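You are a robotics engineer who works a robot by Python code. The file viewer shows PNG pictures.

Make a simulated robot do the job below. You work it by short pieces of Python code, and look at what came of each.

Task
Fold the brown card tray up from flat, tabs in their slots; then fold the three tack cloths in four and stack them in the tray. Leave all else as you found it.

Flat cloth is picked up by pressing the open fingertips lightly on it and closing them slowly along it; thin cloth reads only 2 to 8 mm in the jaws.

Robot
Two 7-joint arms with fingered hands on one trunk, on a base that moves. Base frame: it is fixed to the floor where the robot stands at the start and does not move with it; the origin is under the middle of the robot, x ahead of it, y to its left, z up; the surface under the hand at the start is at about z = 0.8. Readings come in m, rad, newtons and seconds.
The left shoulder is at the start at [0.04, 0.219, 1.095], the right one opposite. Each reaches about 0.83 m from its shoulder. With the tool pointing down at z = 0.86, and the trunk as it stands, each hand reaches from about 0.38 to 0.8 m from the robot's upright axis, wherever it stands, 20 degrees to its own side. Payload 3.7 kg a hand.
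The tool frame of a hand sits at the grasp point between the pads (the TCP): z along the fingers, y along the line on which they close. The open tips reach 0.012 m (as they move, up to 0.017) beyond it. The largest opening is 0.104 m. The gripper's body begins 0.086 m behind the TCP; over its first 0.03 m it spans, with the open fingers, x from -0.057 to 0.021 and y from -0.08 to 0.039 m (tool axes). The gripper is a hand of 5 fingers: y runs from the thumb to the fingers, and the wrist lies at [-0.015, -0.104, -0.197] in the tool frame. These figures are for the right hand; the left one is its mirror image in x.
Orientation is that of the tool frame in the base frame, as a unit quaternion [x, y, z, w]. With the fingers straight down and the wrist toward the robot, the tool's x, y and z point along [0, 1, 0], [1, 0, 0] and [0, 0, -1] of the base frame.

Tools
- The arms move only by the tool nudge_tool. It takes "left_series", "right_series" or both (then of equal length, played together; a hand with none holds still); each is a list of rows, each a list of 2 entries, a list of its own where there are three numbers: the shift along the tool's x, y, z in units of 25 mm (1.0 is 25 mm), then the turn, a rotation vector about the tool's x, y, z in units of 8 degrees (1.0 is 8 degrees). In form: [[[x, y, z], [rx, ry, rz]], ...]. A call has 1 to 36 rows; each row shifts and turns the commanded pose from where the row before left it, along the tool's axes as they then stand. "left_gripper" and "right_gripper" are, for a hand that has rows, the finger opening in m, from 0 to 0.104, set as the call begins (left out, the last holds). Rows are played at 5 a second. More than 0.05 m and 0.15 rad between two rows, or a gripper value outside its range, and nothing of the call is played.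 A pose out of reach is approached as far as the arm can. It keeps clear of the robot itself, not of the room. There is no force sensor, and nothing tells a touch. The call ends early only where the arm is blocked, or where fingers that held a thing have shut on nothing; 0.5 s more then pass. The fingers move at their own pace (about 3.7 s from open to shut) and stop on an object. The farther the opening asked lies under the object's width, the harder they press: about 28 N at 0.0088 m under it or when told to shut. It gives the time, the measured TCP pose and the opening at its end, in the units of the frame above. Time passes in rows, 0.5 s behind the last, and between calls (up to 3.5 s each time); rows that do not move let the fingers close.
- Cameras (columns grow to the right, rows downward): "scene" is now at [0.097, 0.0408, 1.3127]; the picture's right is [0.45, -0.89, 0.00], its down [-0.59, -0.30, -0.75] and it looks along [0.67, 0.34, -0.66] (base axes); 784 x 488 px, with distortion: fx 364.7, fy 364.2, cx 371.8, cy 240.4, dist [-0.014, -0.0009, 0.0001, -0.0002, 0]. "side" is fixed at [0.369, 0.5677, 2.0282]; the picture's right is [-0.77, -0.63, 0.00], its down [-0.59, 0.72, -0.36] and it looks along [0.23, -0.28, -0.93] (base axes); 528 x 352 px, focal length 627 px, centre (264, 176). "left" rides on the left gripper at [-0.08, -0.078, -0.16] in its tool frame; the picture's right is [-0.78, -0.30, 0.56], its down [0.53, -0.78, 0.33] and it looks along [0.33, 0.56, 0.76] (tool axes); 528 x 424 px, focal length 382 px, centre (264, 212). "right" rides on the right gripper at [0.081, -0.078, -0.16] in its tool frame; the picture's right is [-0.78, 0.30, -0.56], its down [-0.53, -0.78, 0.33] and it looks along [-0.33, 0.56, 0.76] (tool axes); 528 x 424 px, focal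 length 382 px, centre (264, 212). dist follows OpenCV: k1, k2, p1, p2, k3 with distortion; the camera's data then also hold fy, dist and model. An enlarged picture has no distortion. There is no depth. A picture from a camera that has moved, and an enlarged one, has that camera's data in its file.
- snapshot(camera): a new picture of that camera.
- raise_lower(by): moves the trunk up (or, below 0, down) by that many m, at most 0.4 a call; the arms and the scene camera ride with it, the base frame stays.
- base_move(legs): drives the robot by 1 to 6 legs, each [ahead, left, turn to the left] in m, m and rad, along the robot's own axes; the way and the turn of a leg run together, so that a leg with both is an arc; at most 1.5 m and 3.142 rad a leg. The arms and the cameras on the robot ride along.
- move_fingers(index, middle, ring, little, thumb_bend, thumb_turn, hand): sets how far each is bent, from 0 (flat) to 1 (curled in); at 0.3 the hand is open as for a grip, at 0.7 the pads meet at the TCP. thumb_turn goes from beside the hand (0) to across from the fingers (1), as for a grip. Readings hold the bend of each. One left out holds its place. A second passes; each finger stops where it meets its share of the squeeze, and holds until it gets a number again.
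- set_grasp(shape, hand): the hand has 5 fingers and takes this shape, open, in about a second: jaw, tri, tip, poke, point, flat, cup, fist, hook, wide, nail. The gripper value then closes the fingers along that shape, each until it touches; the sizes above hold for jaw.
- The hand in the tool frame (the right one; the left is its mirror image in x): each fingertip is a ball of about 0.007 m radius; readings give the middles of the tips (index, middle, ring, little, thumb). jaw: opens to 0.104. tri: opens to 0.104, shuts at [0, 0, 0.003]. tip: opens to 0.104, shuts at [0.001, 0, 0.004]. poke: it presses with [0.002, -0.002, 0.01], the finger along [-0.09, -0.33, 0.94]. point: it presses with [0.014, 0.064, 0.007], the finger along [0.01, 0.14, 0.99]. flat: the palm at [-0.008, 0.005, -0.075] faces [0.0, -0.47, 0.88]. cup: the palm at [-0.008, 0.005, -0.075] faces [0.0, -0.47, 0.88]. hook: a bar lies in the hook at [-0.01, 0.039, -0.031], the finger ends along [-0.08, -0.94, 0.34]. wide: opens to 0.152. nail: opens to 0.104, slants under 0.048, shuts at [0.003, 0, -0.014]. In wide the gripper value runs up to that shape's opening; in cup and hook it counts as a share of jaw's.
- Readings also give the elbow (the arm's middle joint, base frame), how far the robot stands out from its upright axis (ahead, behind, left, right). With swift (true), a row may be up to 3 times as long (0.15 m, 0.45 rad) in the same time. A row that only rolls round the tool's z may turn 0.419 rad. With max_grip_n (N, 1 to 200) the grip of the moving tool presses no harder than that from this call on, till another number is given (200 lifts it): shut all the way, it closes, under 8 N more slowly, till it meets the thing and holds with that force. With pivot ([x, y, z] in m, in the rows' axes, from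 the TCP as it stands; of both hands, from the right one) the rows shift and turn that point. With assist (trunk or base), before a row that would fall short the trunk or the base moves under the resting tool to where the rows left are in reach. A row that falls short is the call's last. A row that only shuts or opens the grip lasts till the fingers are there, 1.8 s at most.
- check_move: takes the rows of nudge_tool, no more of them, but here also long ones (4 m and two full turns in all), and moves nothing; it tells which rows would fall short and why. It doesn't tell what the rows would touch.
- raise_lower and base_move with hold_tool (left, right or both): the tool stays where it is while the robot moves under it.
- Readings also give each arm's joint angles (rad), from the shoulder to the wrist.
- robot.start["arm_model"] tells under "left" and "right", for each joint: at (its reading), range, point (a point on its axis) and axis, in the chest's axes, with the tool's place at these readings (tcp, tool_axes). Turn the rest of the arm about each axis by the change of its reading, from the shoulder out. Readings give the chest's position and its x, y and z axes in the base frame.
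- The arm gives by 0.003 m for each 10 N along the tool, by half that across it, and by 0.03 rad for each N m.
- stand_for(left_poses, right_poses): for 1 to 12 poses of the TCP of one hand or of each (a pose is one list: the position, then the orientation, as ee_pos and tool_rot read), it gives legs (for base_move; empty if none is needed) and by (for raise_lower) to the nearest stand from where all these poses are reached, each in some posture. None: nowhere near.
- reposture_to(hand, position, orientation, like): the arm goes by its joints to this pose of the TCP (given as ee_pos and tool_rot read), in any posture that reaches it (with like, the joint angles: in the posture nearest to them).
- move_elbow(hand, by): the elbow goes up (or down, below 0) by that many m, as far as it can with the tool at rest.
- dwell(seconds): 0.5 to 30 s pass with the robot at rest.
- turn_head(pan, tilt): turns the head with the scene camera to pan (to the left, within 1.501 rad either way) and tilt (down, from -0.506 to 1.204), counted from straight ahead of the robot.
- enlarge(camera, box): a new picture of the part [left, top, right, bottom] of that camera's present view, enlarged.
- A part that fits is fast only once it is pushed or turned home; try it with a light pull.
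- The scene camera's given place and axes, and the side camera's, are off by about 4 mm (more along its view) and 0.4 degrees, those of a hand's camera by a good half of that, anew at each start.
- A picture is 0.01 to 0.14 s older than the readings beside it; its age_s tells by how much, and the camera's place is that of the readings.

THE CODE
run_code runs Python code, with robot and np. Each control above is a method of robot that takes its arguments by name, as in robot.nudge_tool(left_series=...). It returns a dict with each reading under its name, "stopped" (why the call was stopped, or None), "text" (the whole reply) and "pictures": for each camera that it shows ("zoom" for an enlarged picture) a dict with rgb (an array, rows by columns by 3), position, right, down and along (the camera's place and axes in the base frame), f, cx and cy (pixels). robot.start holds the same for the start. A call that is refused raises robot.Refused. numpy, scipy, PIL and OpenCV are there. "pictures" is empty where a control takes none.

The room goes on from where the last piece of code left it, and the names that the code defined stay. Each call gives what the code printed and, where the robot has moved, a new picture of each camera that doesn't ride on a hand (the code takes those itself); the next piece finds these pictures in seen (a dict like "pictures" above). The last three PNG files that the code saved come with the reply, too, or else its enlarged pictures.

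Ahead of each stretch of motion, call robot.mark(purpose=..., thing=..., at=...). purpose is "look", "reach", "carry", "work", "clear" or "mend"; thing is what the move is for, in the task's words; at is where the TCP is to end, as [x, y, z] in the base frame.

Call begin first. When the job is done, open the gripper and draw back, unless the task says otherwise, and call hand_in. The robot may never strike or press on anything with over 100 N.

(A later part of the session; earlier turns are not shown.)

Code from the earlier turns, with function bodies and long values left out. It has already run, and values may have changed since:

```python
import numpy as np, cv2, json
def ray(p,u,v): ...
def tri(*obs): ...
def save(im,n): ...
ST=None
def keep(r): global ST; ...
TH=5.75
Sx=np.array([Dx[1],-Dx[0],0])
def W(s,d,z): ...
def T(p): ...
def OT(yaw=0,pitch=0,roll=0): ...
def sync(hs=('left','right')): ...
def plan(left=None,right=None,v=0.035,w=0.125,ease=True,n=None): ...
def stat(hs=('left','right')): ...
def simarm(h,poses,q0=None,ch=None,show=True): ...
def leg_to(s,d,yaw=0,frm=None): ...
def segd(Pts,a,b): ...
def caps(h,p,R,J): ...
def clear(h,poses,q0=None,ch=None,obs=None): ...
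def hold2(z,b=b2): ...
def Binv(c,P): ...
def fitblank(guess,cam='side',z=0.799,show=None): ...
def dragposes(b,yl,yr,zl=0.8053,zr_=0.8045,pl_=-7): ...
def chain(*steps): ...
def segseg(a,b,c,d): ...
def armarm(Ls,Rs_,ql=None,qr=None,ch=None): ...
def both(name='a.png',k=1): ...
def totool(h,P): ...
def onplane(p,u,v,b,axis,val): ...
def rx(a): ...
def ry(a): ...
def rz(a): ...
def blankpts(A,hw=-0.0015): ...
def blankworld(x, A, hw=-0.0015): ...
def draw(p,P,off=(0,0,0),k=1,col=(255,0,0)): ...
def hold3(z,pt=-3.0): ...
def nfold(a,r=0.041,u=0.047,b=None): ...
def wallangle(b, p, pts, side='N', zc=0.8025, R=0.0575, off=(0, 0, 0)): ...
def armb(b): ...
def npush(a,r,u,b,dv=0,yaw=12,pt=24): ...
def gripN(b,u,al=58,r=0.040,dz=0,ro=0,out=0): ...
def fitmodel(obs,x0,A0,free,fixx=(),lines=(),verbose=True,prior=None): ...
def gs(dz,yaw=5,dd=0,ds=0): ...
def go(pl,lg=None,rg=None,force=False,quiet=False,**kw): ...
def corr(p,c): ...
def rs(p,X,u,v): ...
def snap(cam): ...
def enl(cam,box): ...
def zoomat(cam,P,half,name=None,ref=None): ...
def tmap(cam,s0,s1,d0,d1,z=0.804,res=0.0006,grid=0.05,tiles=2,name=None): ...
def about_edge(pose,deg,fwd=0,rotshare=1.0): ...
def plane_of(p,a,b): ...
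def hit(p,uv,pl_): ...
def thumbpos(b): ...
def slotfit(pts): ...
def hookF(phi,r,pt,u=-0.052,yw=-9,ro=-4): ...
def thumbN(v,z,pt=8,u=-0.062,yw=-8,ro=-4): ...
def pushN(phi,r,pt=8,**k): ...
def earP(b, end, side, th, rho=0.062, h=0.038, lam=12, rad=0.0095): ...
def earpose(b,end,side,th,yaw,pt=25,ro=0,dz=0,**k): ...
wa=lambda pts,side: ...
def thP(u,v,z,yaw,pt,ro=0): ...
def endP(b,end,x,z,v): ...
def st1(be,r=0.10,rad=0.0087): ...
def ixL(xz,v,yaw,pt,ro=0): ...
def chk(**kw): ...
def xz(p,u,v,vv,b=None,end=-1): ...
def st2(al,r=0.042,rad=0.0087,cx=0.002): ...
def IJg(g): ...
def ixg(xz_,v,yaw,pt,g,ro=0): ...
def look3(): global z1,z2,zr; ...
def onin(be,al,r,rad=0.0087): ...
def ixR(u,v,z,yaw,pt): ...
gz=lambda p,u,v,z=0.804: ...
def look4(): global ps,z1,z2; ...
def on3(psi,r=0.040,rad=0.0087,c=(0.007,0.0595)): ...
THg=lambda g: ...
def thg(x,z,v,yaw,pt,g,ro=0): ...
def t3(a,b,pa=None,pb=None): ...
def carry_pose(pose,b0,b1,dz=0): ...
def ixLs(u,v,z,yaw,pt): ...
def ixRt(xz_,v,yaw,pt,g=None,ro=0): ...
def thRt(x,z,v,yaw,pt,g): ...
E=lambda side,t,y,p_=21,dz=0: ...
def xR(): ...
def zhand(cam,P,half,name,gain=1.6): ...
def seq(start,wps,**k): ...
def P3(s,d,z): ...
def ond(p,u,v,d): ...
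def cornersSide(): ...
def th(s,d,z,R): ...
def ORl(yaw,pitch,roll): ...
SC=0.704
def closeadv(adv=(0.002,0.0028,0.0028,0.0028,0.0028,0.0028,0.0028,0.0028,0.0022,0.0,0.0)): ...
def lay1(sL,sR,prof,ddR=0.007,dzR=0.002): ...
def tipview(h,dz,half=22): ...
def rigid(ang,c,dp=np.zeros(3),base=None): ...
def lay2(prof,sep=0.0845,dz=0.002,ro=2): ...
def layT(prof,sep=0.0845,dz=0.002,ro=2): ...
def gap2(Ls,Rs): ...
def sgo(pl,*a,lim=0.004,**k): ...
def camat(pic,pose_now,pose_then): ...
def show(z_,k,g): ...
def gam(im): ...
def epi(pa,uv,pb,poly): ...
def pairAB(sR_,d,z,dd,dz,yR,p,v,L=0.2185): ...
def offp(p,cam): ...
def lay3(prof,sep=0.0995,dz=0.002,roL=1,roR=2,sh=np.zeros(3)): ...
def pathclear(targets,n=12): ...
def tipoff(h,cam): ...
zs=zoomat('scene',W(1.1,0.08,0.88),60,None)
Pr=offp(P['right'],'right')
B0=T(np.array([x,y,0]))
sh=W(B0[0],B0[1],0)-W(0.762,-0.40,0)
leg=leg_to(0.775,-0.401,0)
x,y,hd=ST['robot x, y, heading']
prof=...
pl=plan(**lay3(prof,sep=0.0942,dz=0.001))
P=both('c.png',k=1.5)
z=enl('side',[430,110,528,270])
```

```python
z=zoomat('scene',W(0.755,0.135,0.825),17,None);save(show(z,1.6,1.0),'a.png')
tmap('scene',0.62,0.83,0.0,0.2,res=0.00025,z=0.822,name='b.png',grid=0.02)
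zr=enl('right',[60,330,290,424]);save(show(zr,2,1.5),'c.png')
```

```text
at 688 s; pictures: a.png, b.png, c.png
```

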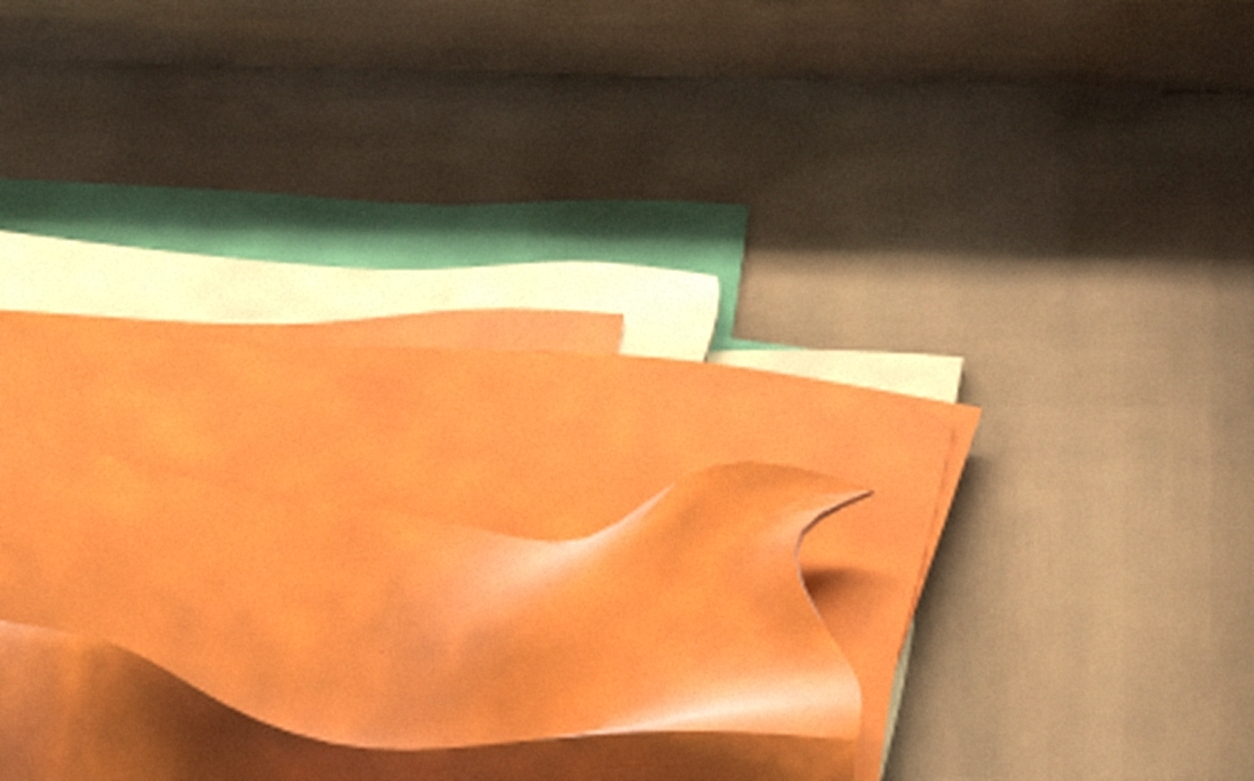

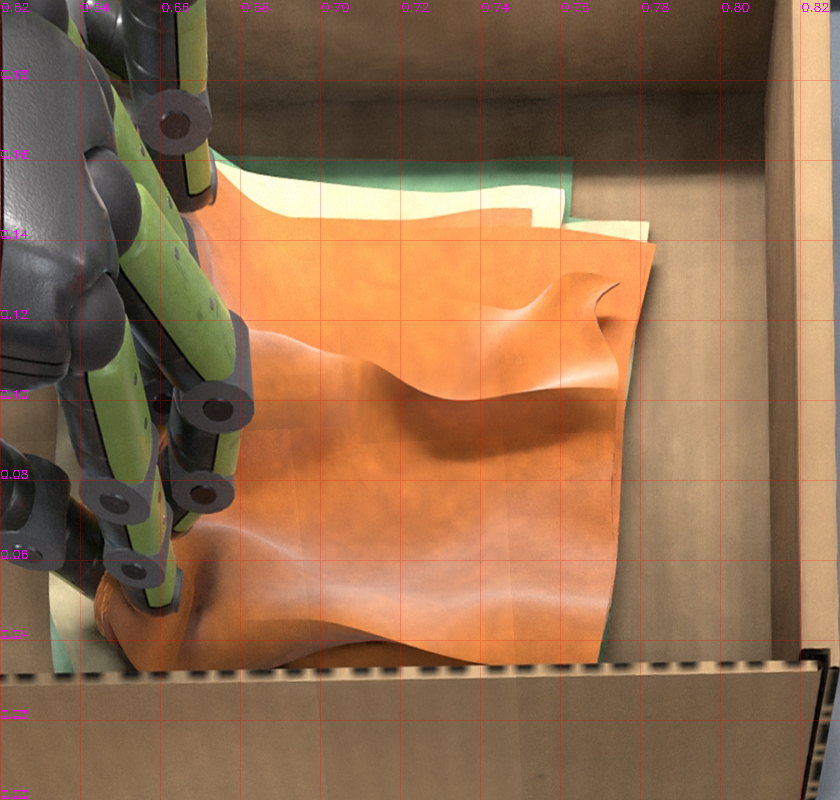

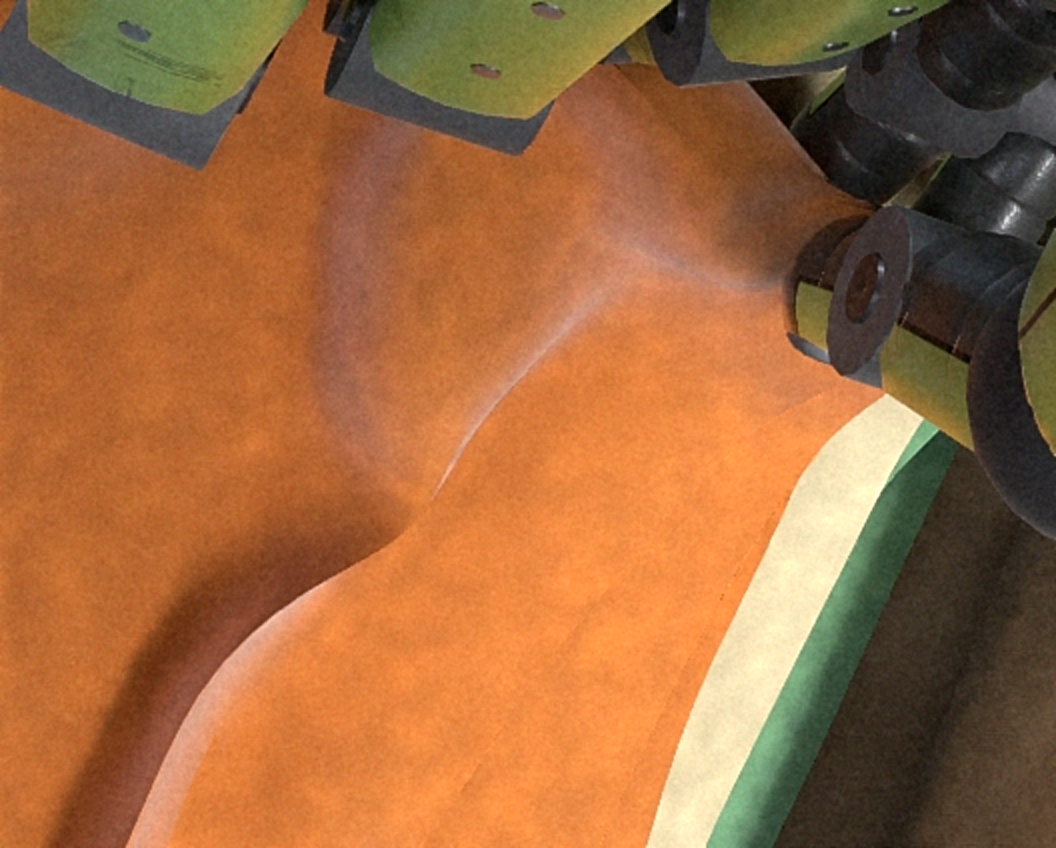

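```python
pl=chain(dict(wait=5),dict(left=[(W(SC-0.05,0.042,0.877),OT(-90,12,1),.012),(W(SC-0.062,0.038,0.91),OT(-88,8,1),.02),(W(SC-0.12,0.025,0.96),OT(-65,4,0),.03)],
                           right=[(W(SC-0.05,0.136,0.879),OT(90,-11,2),.012),(W(SC-0.04,0.135,0.915),OT(88,-6,2),.02),(W(SC+0.085,0.12,0.97),OT(60,4,0),.035)]))
robot.mark(purpose='clear',thing='orange tack cloth',at=[float(x) for x in pl['right'][-1][0]])
_=clear('right',pl['right']);_=clear('left',pl['left']);print(len(pl['left']))
r=sgo(pl,lg=0.028,rg=0.028)
P=both('c.png',k=1.5)
z=zoomat('scene',W(0.72,0.09,0.84),55,None);save(show(z,1.5,1.0),'a.png')
tmap('side',0.55,0.88,-0.03,0.24,res=0.0004,z=0.83,name='b.png',grid=0.02)
```

```text
right board clearance {'upper': 0.338, 'fore': 0.139, 'wrist': 0.116, 'palm': 0.077, 'fing': 0.046, 'cam': 0.181} lowest elbow 1.10 max err 0.0001 limit margin 0.17
left board clearance {'upper': 0.397, 'fore': 0.203, 'wrist': 0.187, 'palm': 0.164, 'fing': 0.137, 'cam': 0.246} lowest elbow 1.00 max err 0.0000 limit margin 0.50
15
hand gap 0.019 (start 0.019)
t 692.5 chest z 1.152
left T [0.5857 0.0251 0.9603] err mm [1.7 0.1 0.3] rot err [ 0.2 -0.1 -0.1] gap 0.0298 bend [0.59, 0.59, 0.59, 0.6, 0.58, 1.0] elb [ 0.281 -0.224  1.081] 
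    q [1.023, 1.098, -0.901, 2.016, 1.648, -1.147, -0.344]
right T [0.7921 0.1196 0.9706] err mm [ 3.1 -0.4  0.6] rot err [ 0.4  0.1 -0. ] gap 0.0295 bend [0.6, 0.6, 0.59, 0.6, 0.59, 1.0] elb [ 1.15  -0.088  1.177] 
    q [1.667, 0.574, -1.677, 1.646, 1.634, -0.789, 0.026]
at 692 s; pictures: scene, side, c.png, a.png, b.png
```

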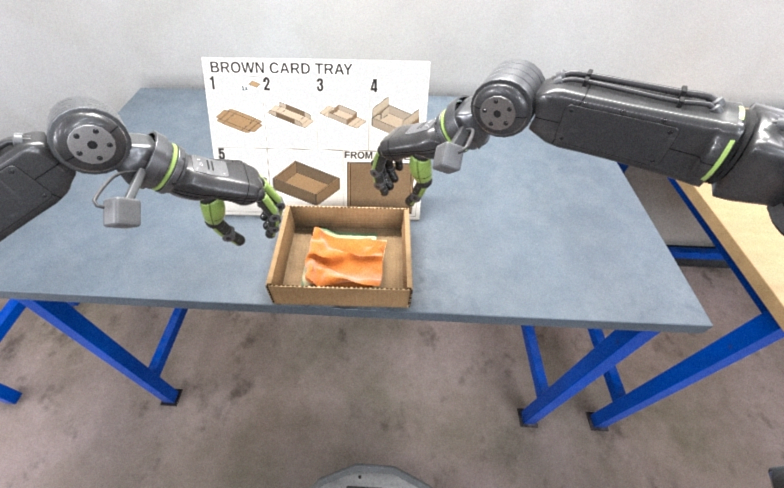

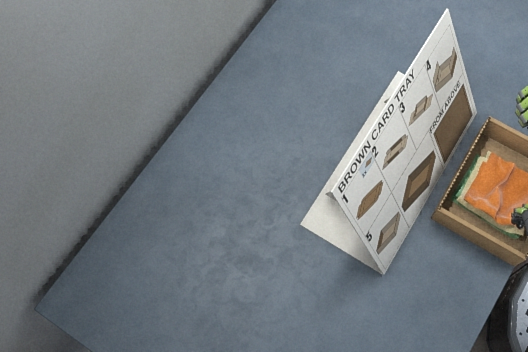

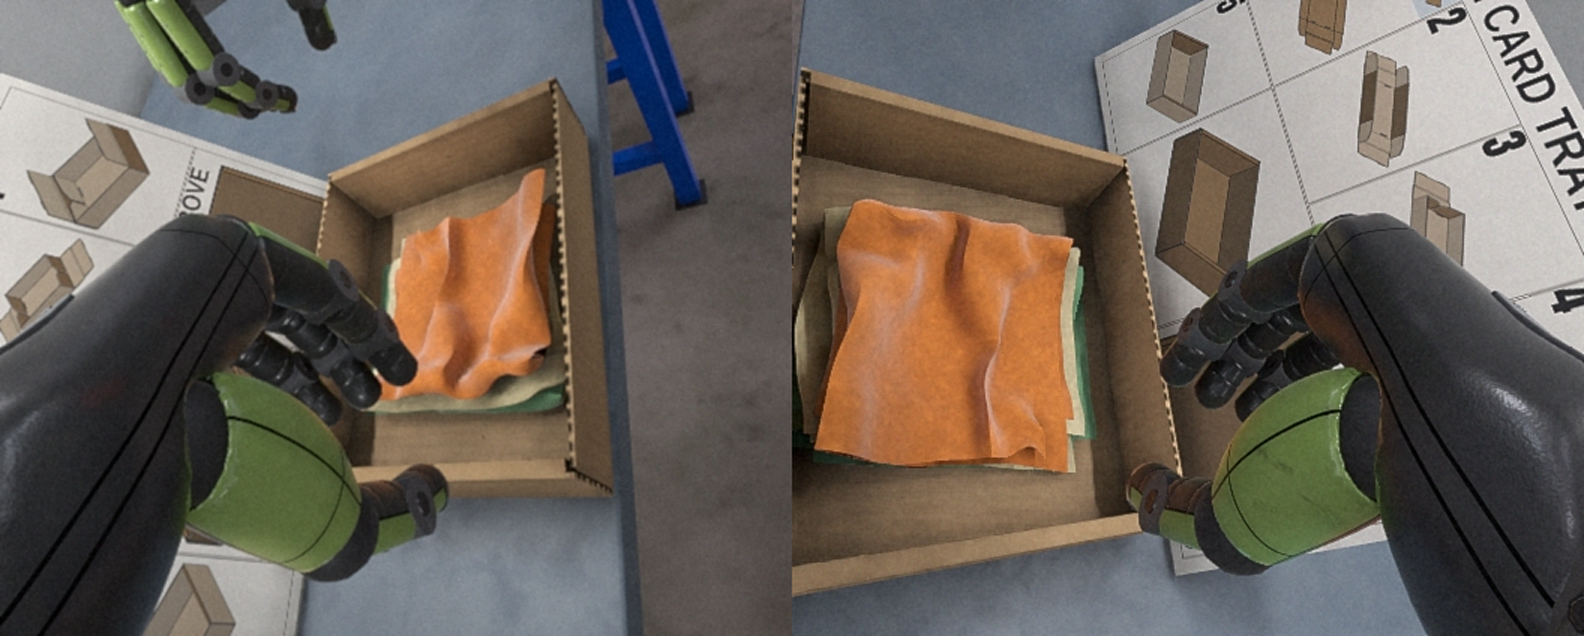

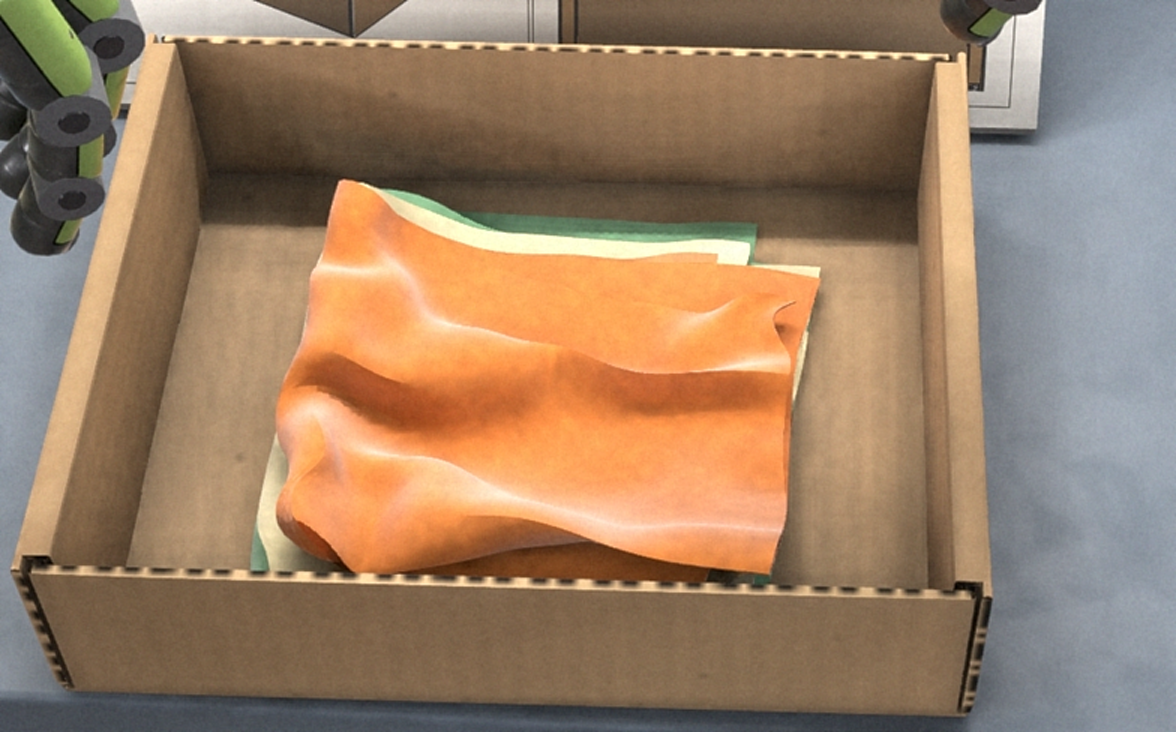

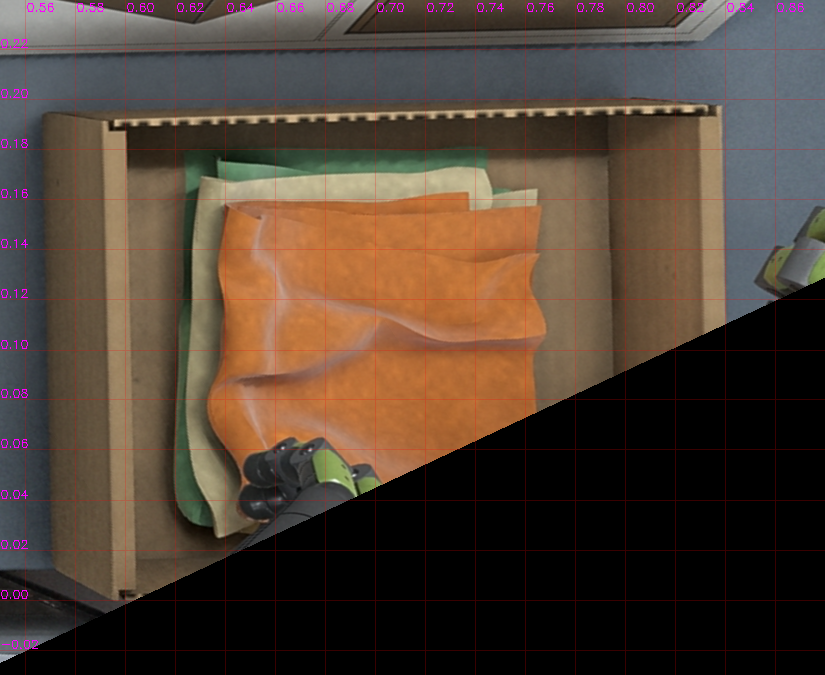

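```python
zr=zhand('right',W(0.765,0.135,0.825),38,None);save(show(zr,2,1.35),'a.png')
zr2=zhand('right',W(0.765,0.05,0.83),45,None);save(show(zr2,2,1.45),'b.png')
z=enl('side',[470,140,520,190]);save(show(z,2.4,1.35),'c.png')
```

```text
at 692 s; pictures: a.png, b.png, c.png
```

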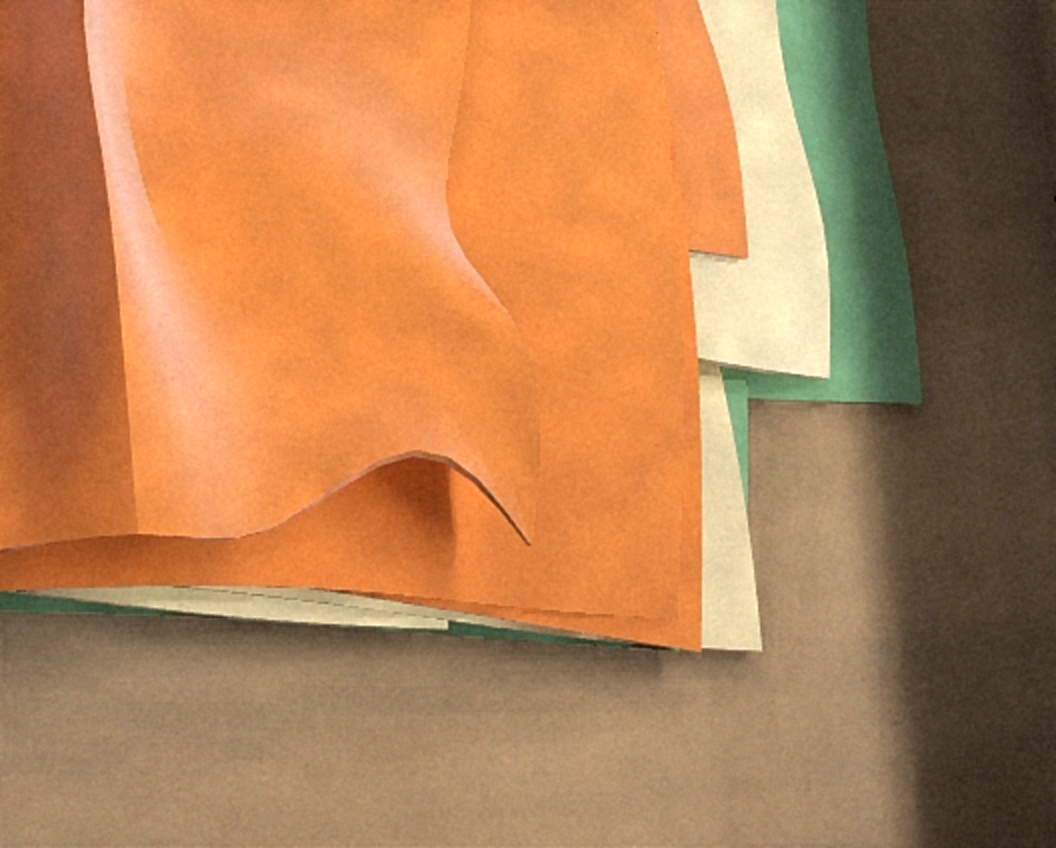

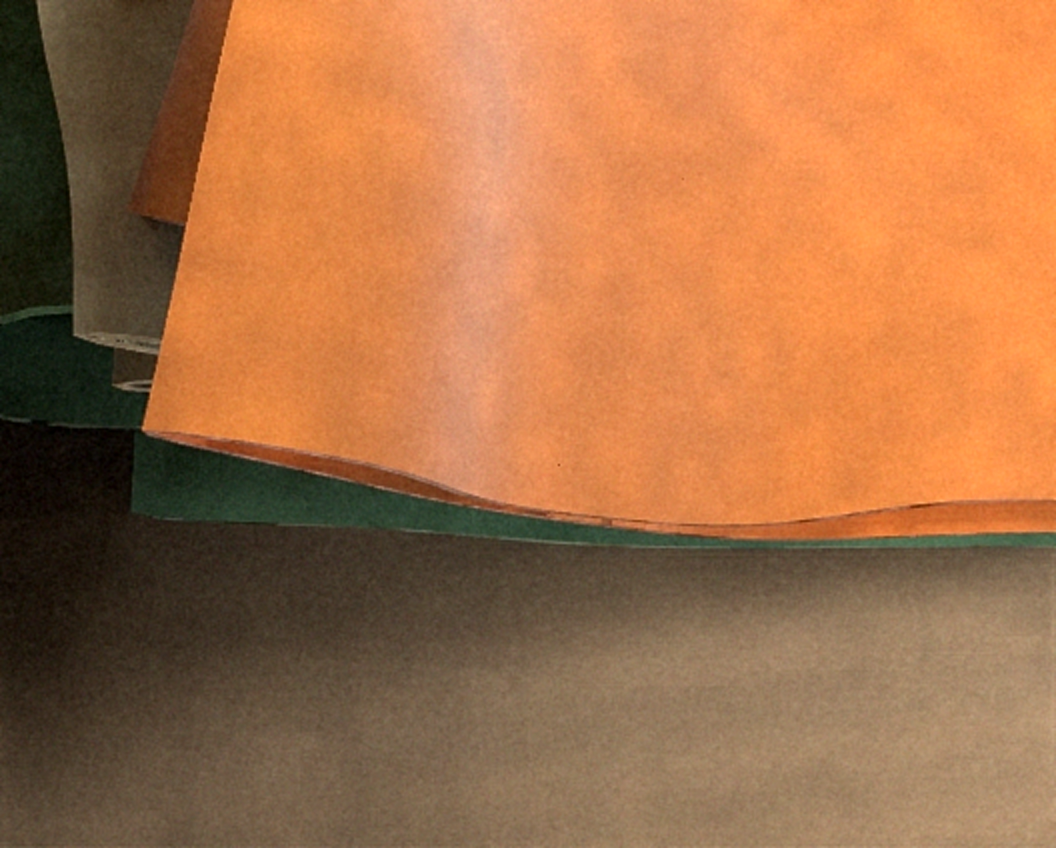

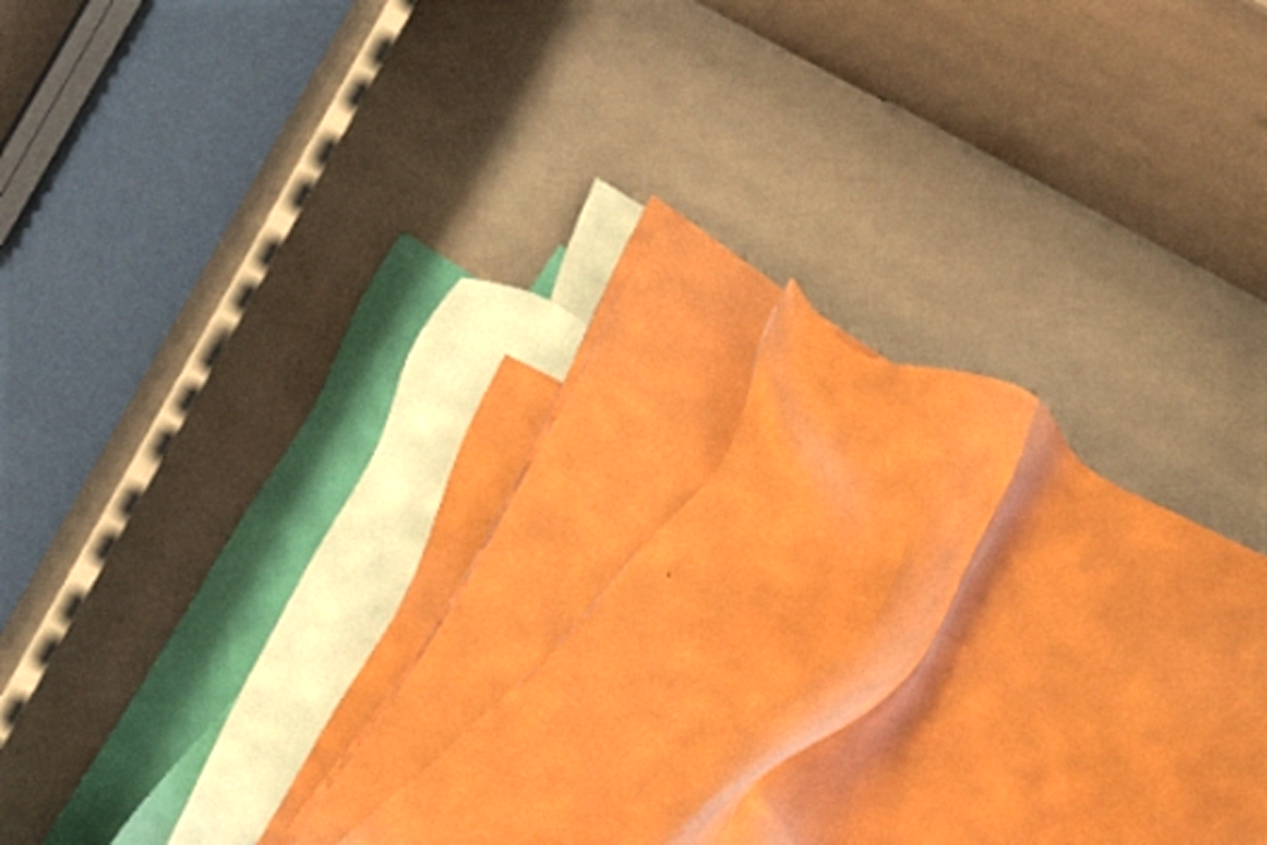

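```python
zs=zoomat('scene',W(0.72,0.09,0.84),55,None);Pr=offp(P['right'],'right');Pl=P['left'];r2=offp(zr2,'right');r1=offp(zr,'right')
for nm,obs in [('near-right end',((zs,772/1.5,572/1.5),(r2,143/2,432/2),(Pl,541/1.5,170/1.5))),('far-left end',((zs,343/1.5,180/1.5),(Pr,(1072-792)/1.5,238/1.5))),('c4',((zs,818/1.5,278/1.5),(r1,701/2,652/2))),('c1',((zs,716/1.5,254/1.5),(r1,747/2,257/2))),('c3',((zs,797/1.5,302/1.5),(r1,530/2,545/2))),('wrinkle end',((zs,790/1.5,373/1.5),(r1,135/2,533/2)))]:
    X,e=tri(*obs);print(nm,T(X).round(3),e)
zl=zhand('left',W(0.68,0.07,0.84),75,None);save(show(zl,2,1.4),'a.png')
zr3=zhand('right',W(0.66,0.08,0.84),70,None);save(show(zr3,2,1.4),'b.png')
save(show(zs,1.5,1),'c.png')
```

```text
near-right end [0.77  0.023 0.847] [0.0011, 0.0021, 0.0011]
far-left end [0.642 0.154 0.843] [0.0008, 0.0008]
c4 [0.781 0.153 0.808] [0.0008, 0.0008]
c1 [0.75  0.159 0.811] [0.0008, 0.0008]
c3 [0.775 0.134 0.819] [0.0013, 0.0013]
wrinkle end [0.773 0.103 0.826] [0.0012, 0.0012]
at 692 s; pictures: a.png, b.png, c.png
```

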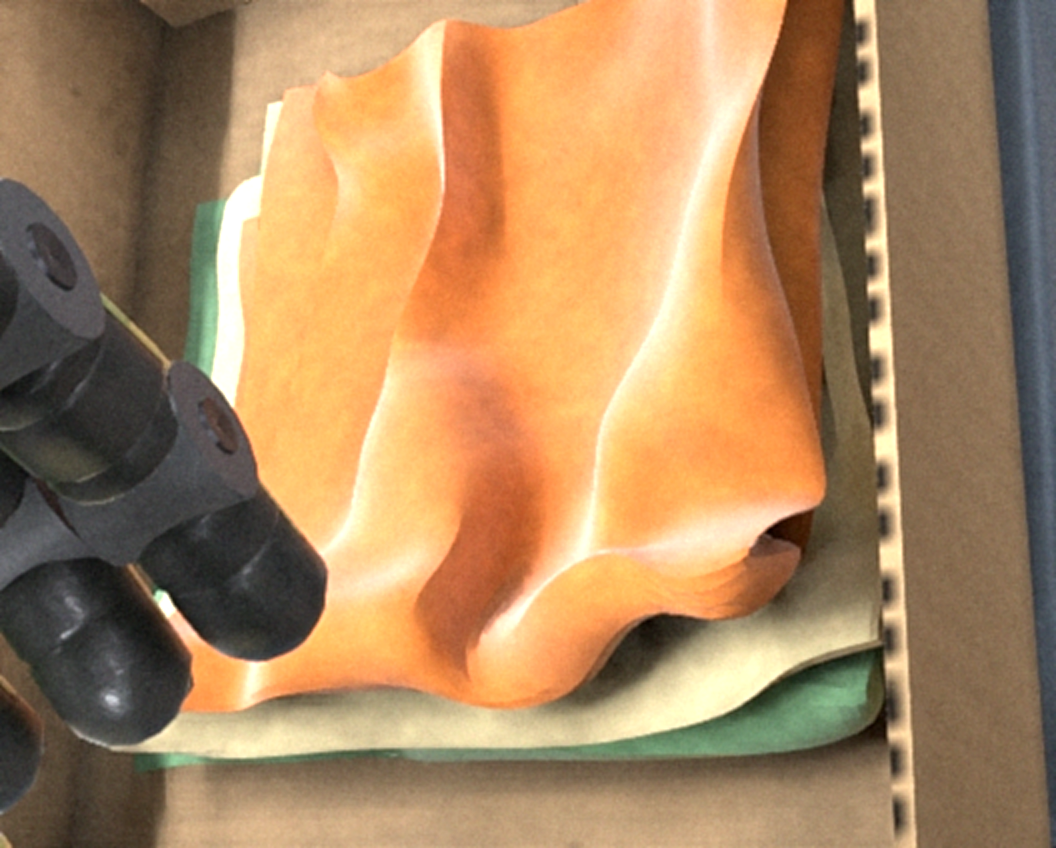

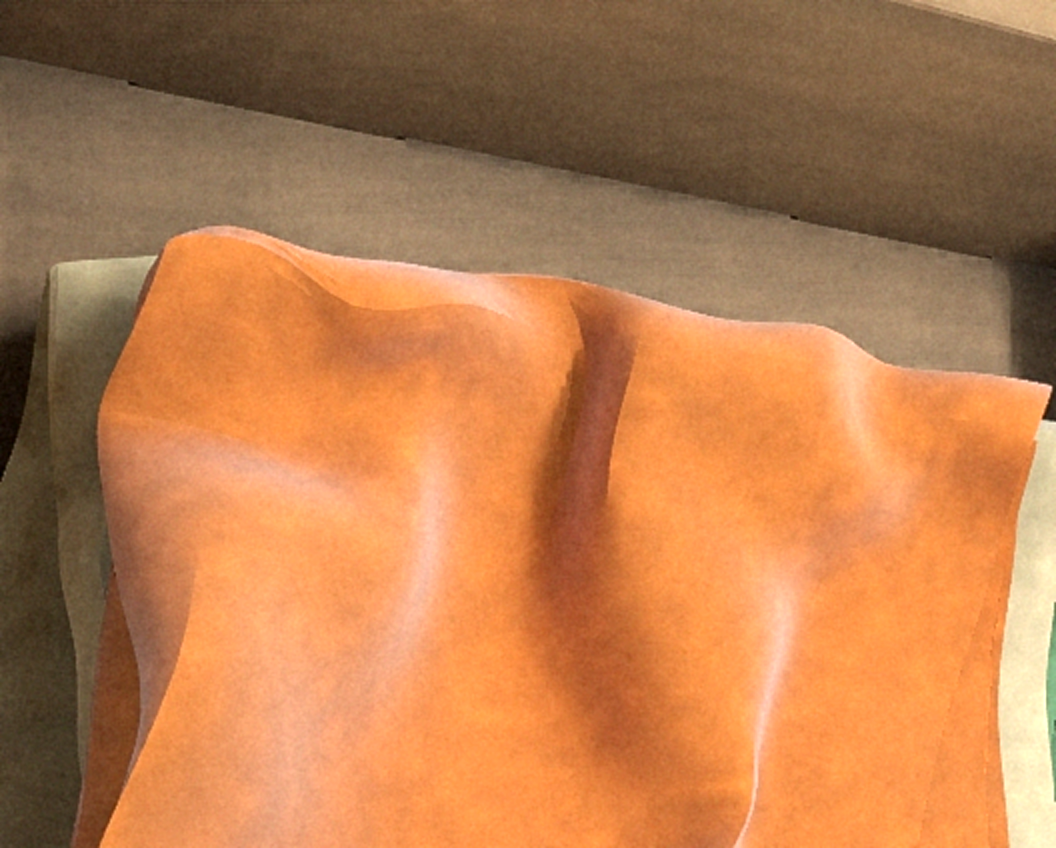

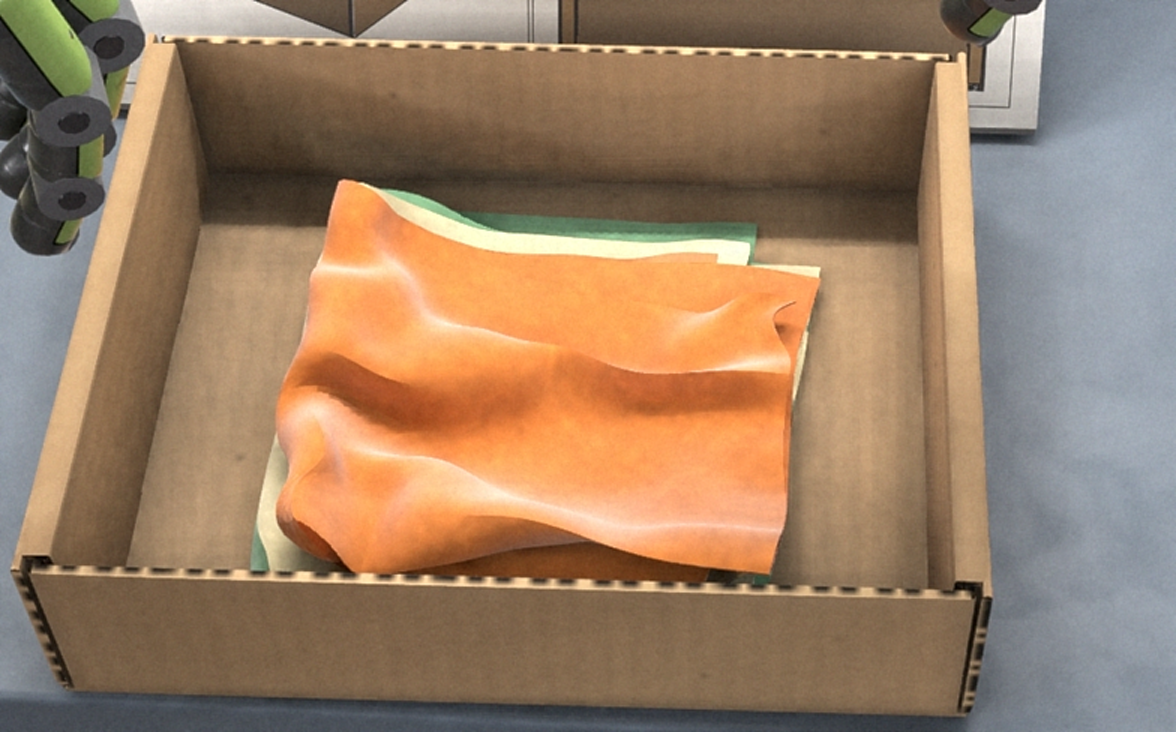

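```python
r3=offp(zr3,'right')
for nm,obs in [('near-left corner',((zs,357/1.5,570/1.5),(zl,822/2,497/2),(r3,101/2,410/2))),('bump',((zs,440/1.5,458/1.5),(zl,600/2,425/2),(r3,430/2,520/2))),('peak',((zs,310/1.5,392/1.5),(zl,490/2,630/2),(r3,572/2,310/2))),('curl',((zs,292/1.5,495/1.5),(zl,740/2,565/2),(r3,240/2,232/2))),('ridge top',((zs,322/1.5,430/1.5),(zl,600/2,552/2),(r3,440/2,308/2)))]:
    X,e=tri(*obs);print(nm,T(X).round(3),e)
a=zhand('right',W(0.597,0.10,0.81),90,None);b=zhand('left',W(0.81,0.10,0.81),70,None)
save(np.hstack([show(a,1.5,1.5),show(b,1.5,1.5)]),'a.png')
tmap('scene',0.56,0.85,-0.02,0.22,res=0.0003,z=0.865,name='b.png',grid=0)
```

```text
near-left corner [0.663 0.028 0.831] [0.0002, 0.0025, 0.0023]
bump [0.679 0.062 0.837] [0.0026, 0.0032, 0.0053]
peak [0.645 0.079 0.841] [0.0013, 0.0042, 0.0052]
curl [0.647 0.037 0.849] [0.001, 0.0063, 0.0054]
ridge top [0.652 0.06  0.848] [0.001, 0.0065, 0.006]
at 692 s; pictures: a.png, b.png
```

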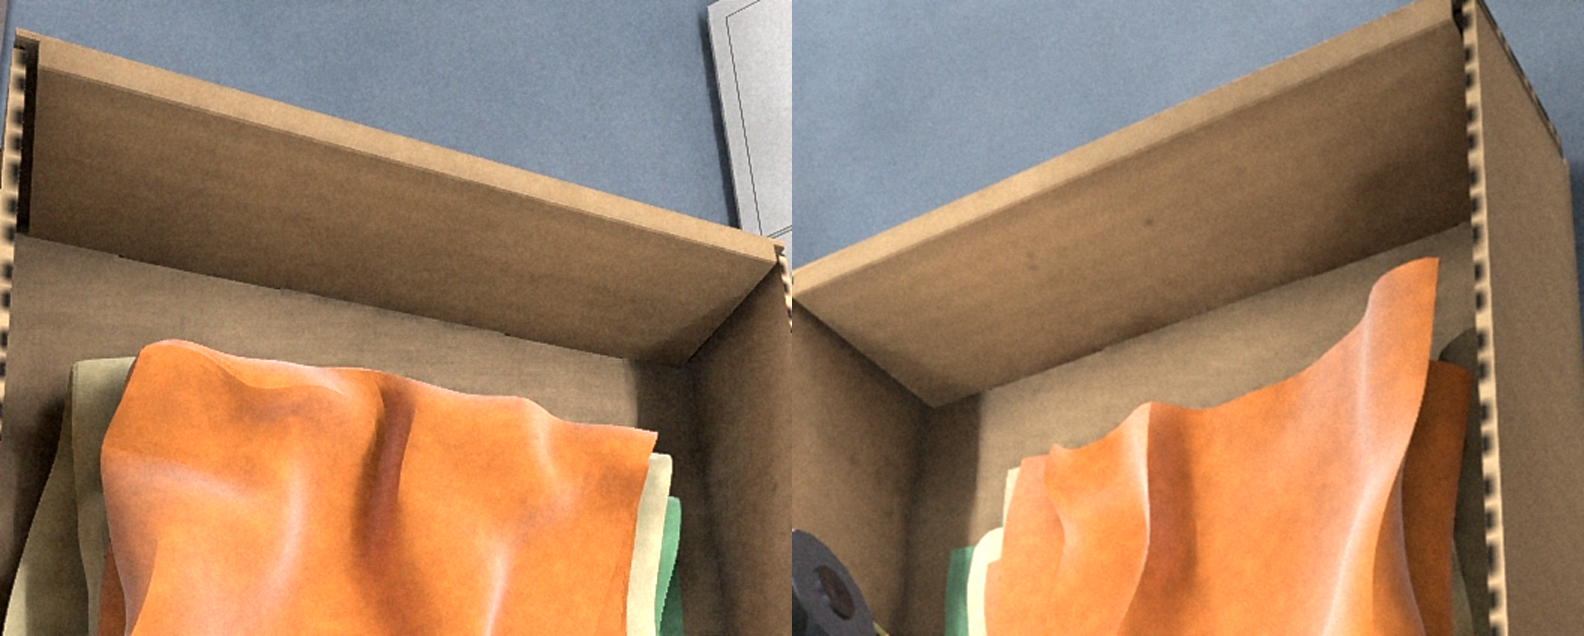

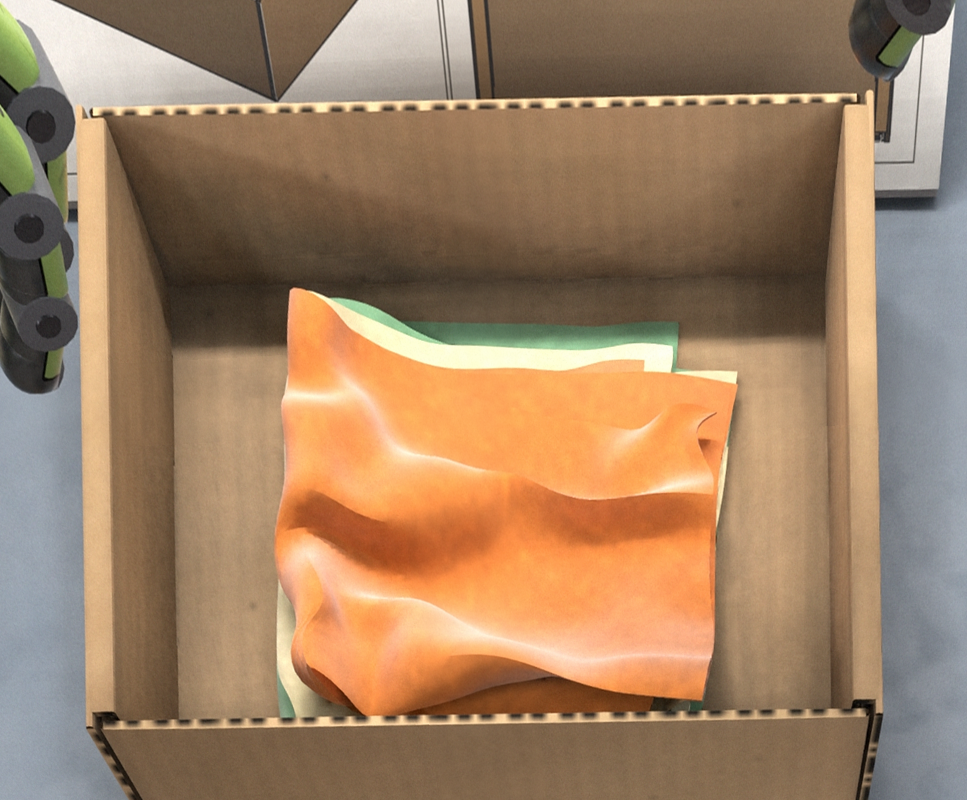

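```python
RL=OT(-90,0.5,1);RR=OT(90,0.9,2)
pl=chain(dict(left=[(W(0.685,0.043,0.905),OT(-88,1,1),.03),(W(0.704,0.044,0.862),RL,.018),(W(0.704,0.044,0.829),RL,.009)],
              right=[(W(0.715,0.135,0.91),OT(86,1,2),.03),(W(0.699,0.135,0.863),RR,.018),(W(0.699,0.135,0.830),RR,.009)]),
         dict(wait=3),
         dict(left=[(W(0.704,0.044,0.87),RL,.016),(W(0.69,0.04,0.905),OT(-87,2,1),.025),(W(0.56,0.02,0.97),OT(-55,6,0),.035)],
              right=[(W(0.699,0.135,0.871),RR,.016),(W(0.715,0.133,0.91),OT(86,2,2),.025),(W(0.87,0.08,0.98),OT(45,6,0),.04)]))
print(len(pl['left']),gap2(pl['left'],pl['right']),chk(**{h:pl[h] for h in pl}) if len(pl['left'])<=36 else '');_=clear('right',pl['right']);_=clear('left',pl['left'])
print([ (T(a[0]).round(3).tolist(),T(b[0]).round(3).tolist()) for a,b in list(zip(pl['left'],pl['right']))[:9]])
```

```text
27 0.015165620683951303 every row is in reach
right board clearance {'upper': 0.347, 'fore': 0.12, 'wrist': 0.101, 'palm': 0.07, 'fing': 0.042, 'cam': 0.163} lowest elbow 1.08 max err 0.0001 limit margin 0.49
left board clearance {'upper': 0.355, 'fore': 0.208, 'wrist': 0.186, 'palm': 0.152, 'fing': 0.123, 'cam': 0.249} lowest elbow 1.01 max err 0.0001 limit margin 0.42
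[([0.596, 0.027, 0.956], [0.78, 0.122, 0.965]), ([0.626, 0.033, 0.944], [0.757, 0.127, 0.951]), ([0.653, 0.038, 0.93], [0.736, 0.131, 0.935]), ([0.674, 0.042, 0.916], [0.721, 0.134, 0.919]), ([0.688, 0.043, 0.901], [0.711, 0.135, 0.903]), ([0.697, 0.044, 0.884], [0.704, 0.135, 0.885]), ([0.703, 0.044, 0.868], [0.7, 0.135, 0.869]), ([0.704, 0.044, 0.856], [0.699, 0.135, 0.857]), ([0.704, 0.044, 0.846], [0.699, 0.135, 0.846])]
at 692 s; pictures: scene, side
```

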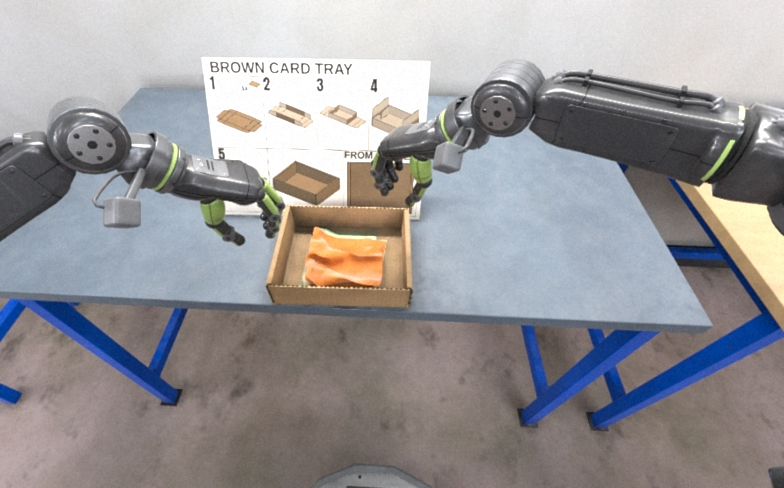

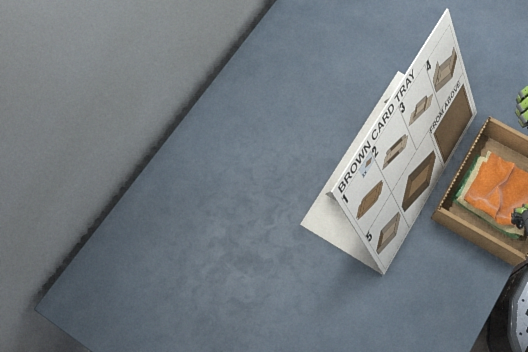

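```python
pl=chain(dict(left=[(W(0.685,0.043,0.905),OT(-88,1,1),.022),(W(0.704,0.043,0.862),RL,.012),(W(0.704,0.043,0.829),RL,.008)],
              right=[(W(0.715,0.135,0.91),OT(86,1,2),.022),(W(0.699,0.135,0.863),RR,.012),(W(0.699,0.135,0.830),RR,.008)]),dict(wait=2))
robot.mark(purpose='work',thing='stack of tack cloths',at=[float(x) for x in pl['right'][-1][0]])
r=sgo(pl,lg=0.084,rg=0.084)
z=zoomat('scene',W(0.72,0.09,0.84),55,None);save(show(z,1.2,1.0),'b.png')
pl=plan(left=[(W(0.704,0.043,0.87),RL,.016),(W(0.69,0.04,0.905),OT(-87,2,1),.025),(W(0.55,0.02,0.97),OT(-55,6,0),.035)],
        right=[(W(0.699,0.135,0.871),RR,.016),(W(0.715,0.133,0.91),OT(86,2,2),.025),(W(0.88,0.08,0.98),OT(45,6,0),.04)])
robot.mark(purpose='clear',thing='stack of tack cloths',at=[float(x) for x in pl['right'][-1][0]])
r=sgo(pl)
P=both('c.png',k=1.5)
zs=zoomat('scene',W(0.72,0.09,0.84),55,None);save(show(zs,1.5,1.0),'a.png')
```

```text
hand gap 0.015 (start 0.110)
t 696.0 chest z 1.1523
left T [0.7054 0.043  0.8299] err mm [1.4 0.  0.9] rot err [-0.1 -0.2 -0. ] gap 0.0834 bend [0.38, 0.38, 0.37, 0.39, 0.38, 0.99] elb [ 0.38  -0.143  1.008] 
    q [0.962, 0.644, -1.122, 1.688, 1.508, -1.145, -0.74]
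right T [0.7011 0.1353 0.8314] err mm [2.1 0.3 1.4] rot err [0.  0.  0.1] gap 0.0844 bend [0.38, 0.38, 0.38, 0.39, 0.38, 0.98] elb [ 1.008 -0.055  1.076] 
    q [1.326, 0.108, -1.552, 0.923, 1.927, -0.99, -0.939]
hand gap 0.015 (start 0.017)
t 699.5 chest z 1.1521
left T [0.5522 0.0202 0.9704] err mm [2.2 0.2 0.4] rot err [0.2 0.  0.3] gap 0.0834 bend [0.38, 0.38, 0.37, 0.39, 0.38, 0.99] elb [ 0.26  -0.264  1.099] 
    q [0.972, 1.251, -0.859, 2.087, 1.632, -1.042, -0.223]
right T [0.882  0.08   0.9803] err mm [2.  0.  0.3] rot err [ 0.1 -0.2 -0.1] gap 0.0844 bend [0.38, 0.38, 0.38, 0.39, 0.38, 0.98] elb [ 1.23  -0.154  1.185] 
    q [1.738, 0.902, -1.731, 1.998, 1.358, -0.791, 0.433]
at 700 s; pictures: scene, side, b.png, c.png, a.png
```

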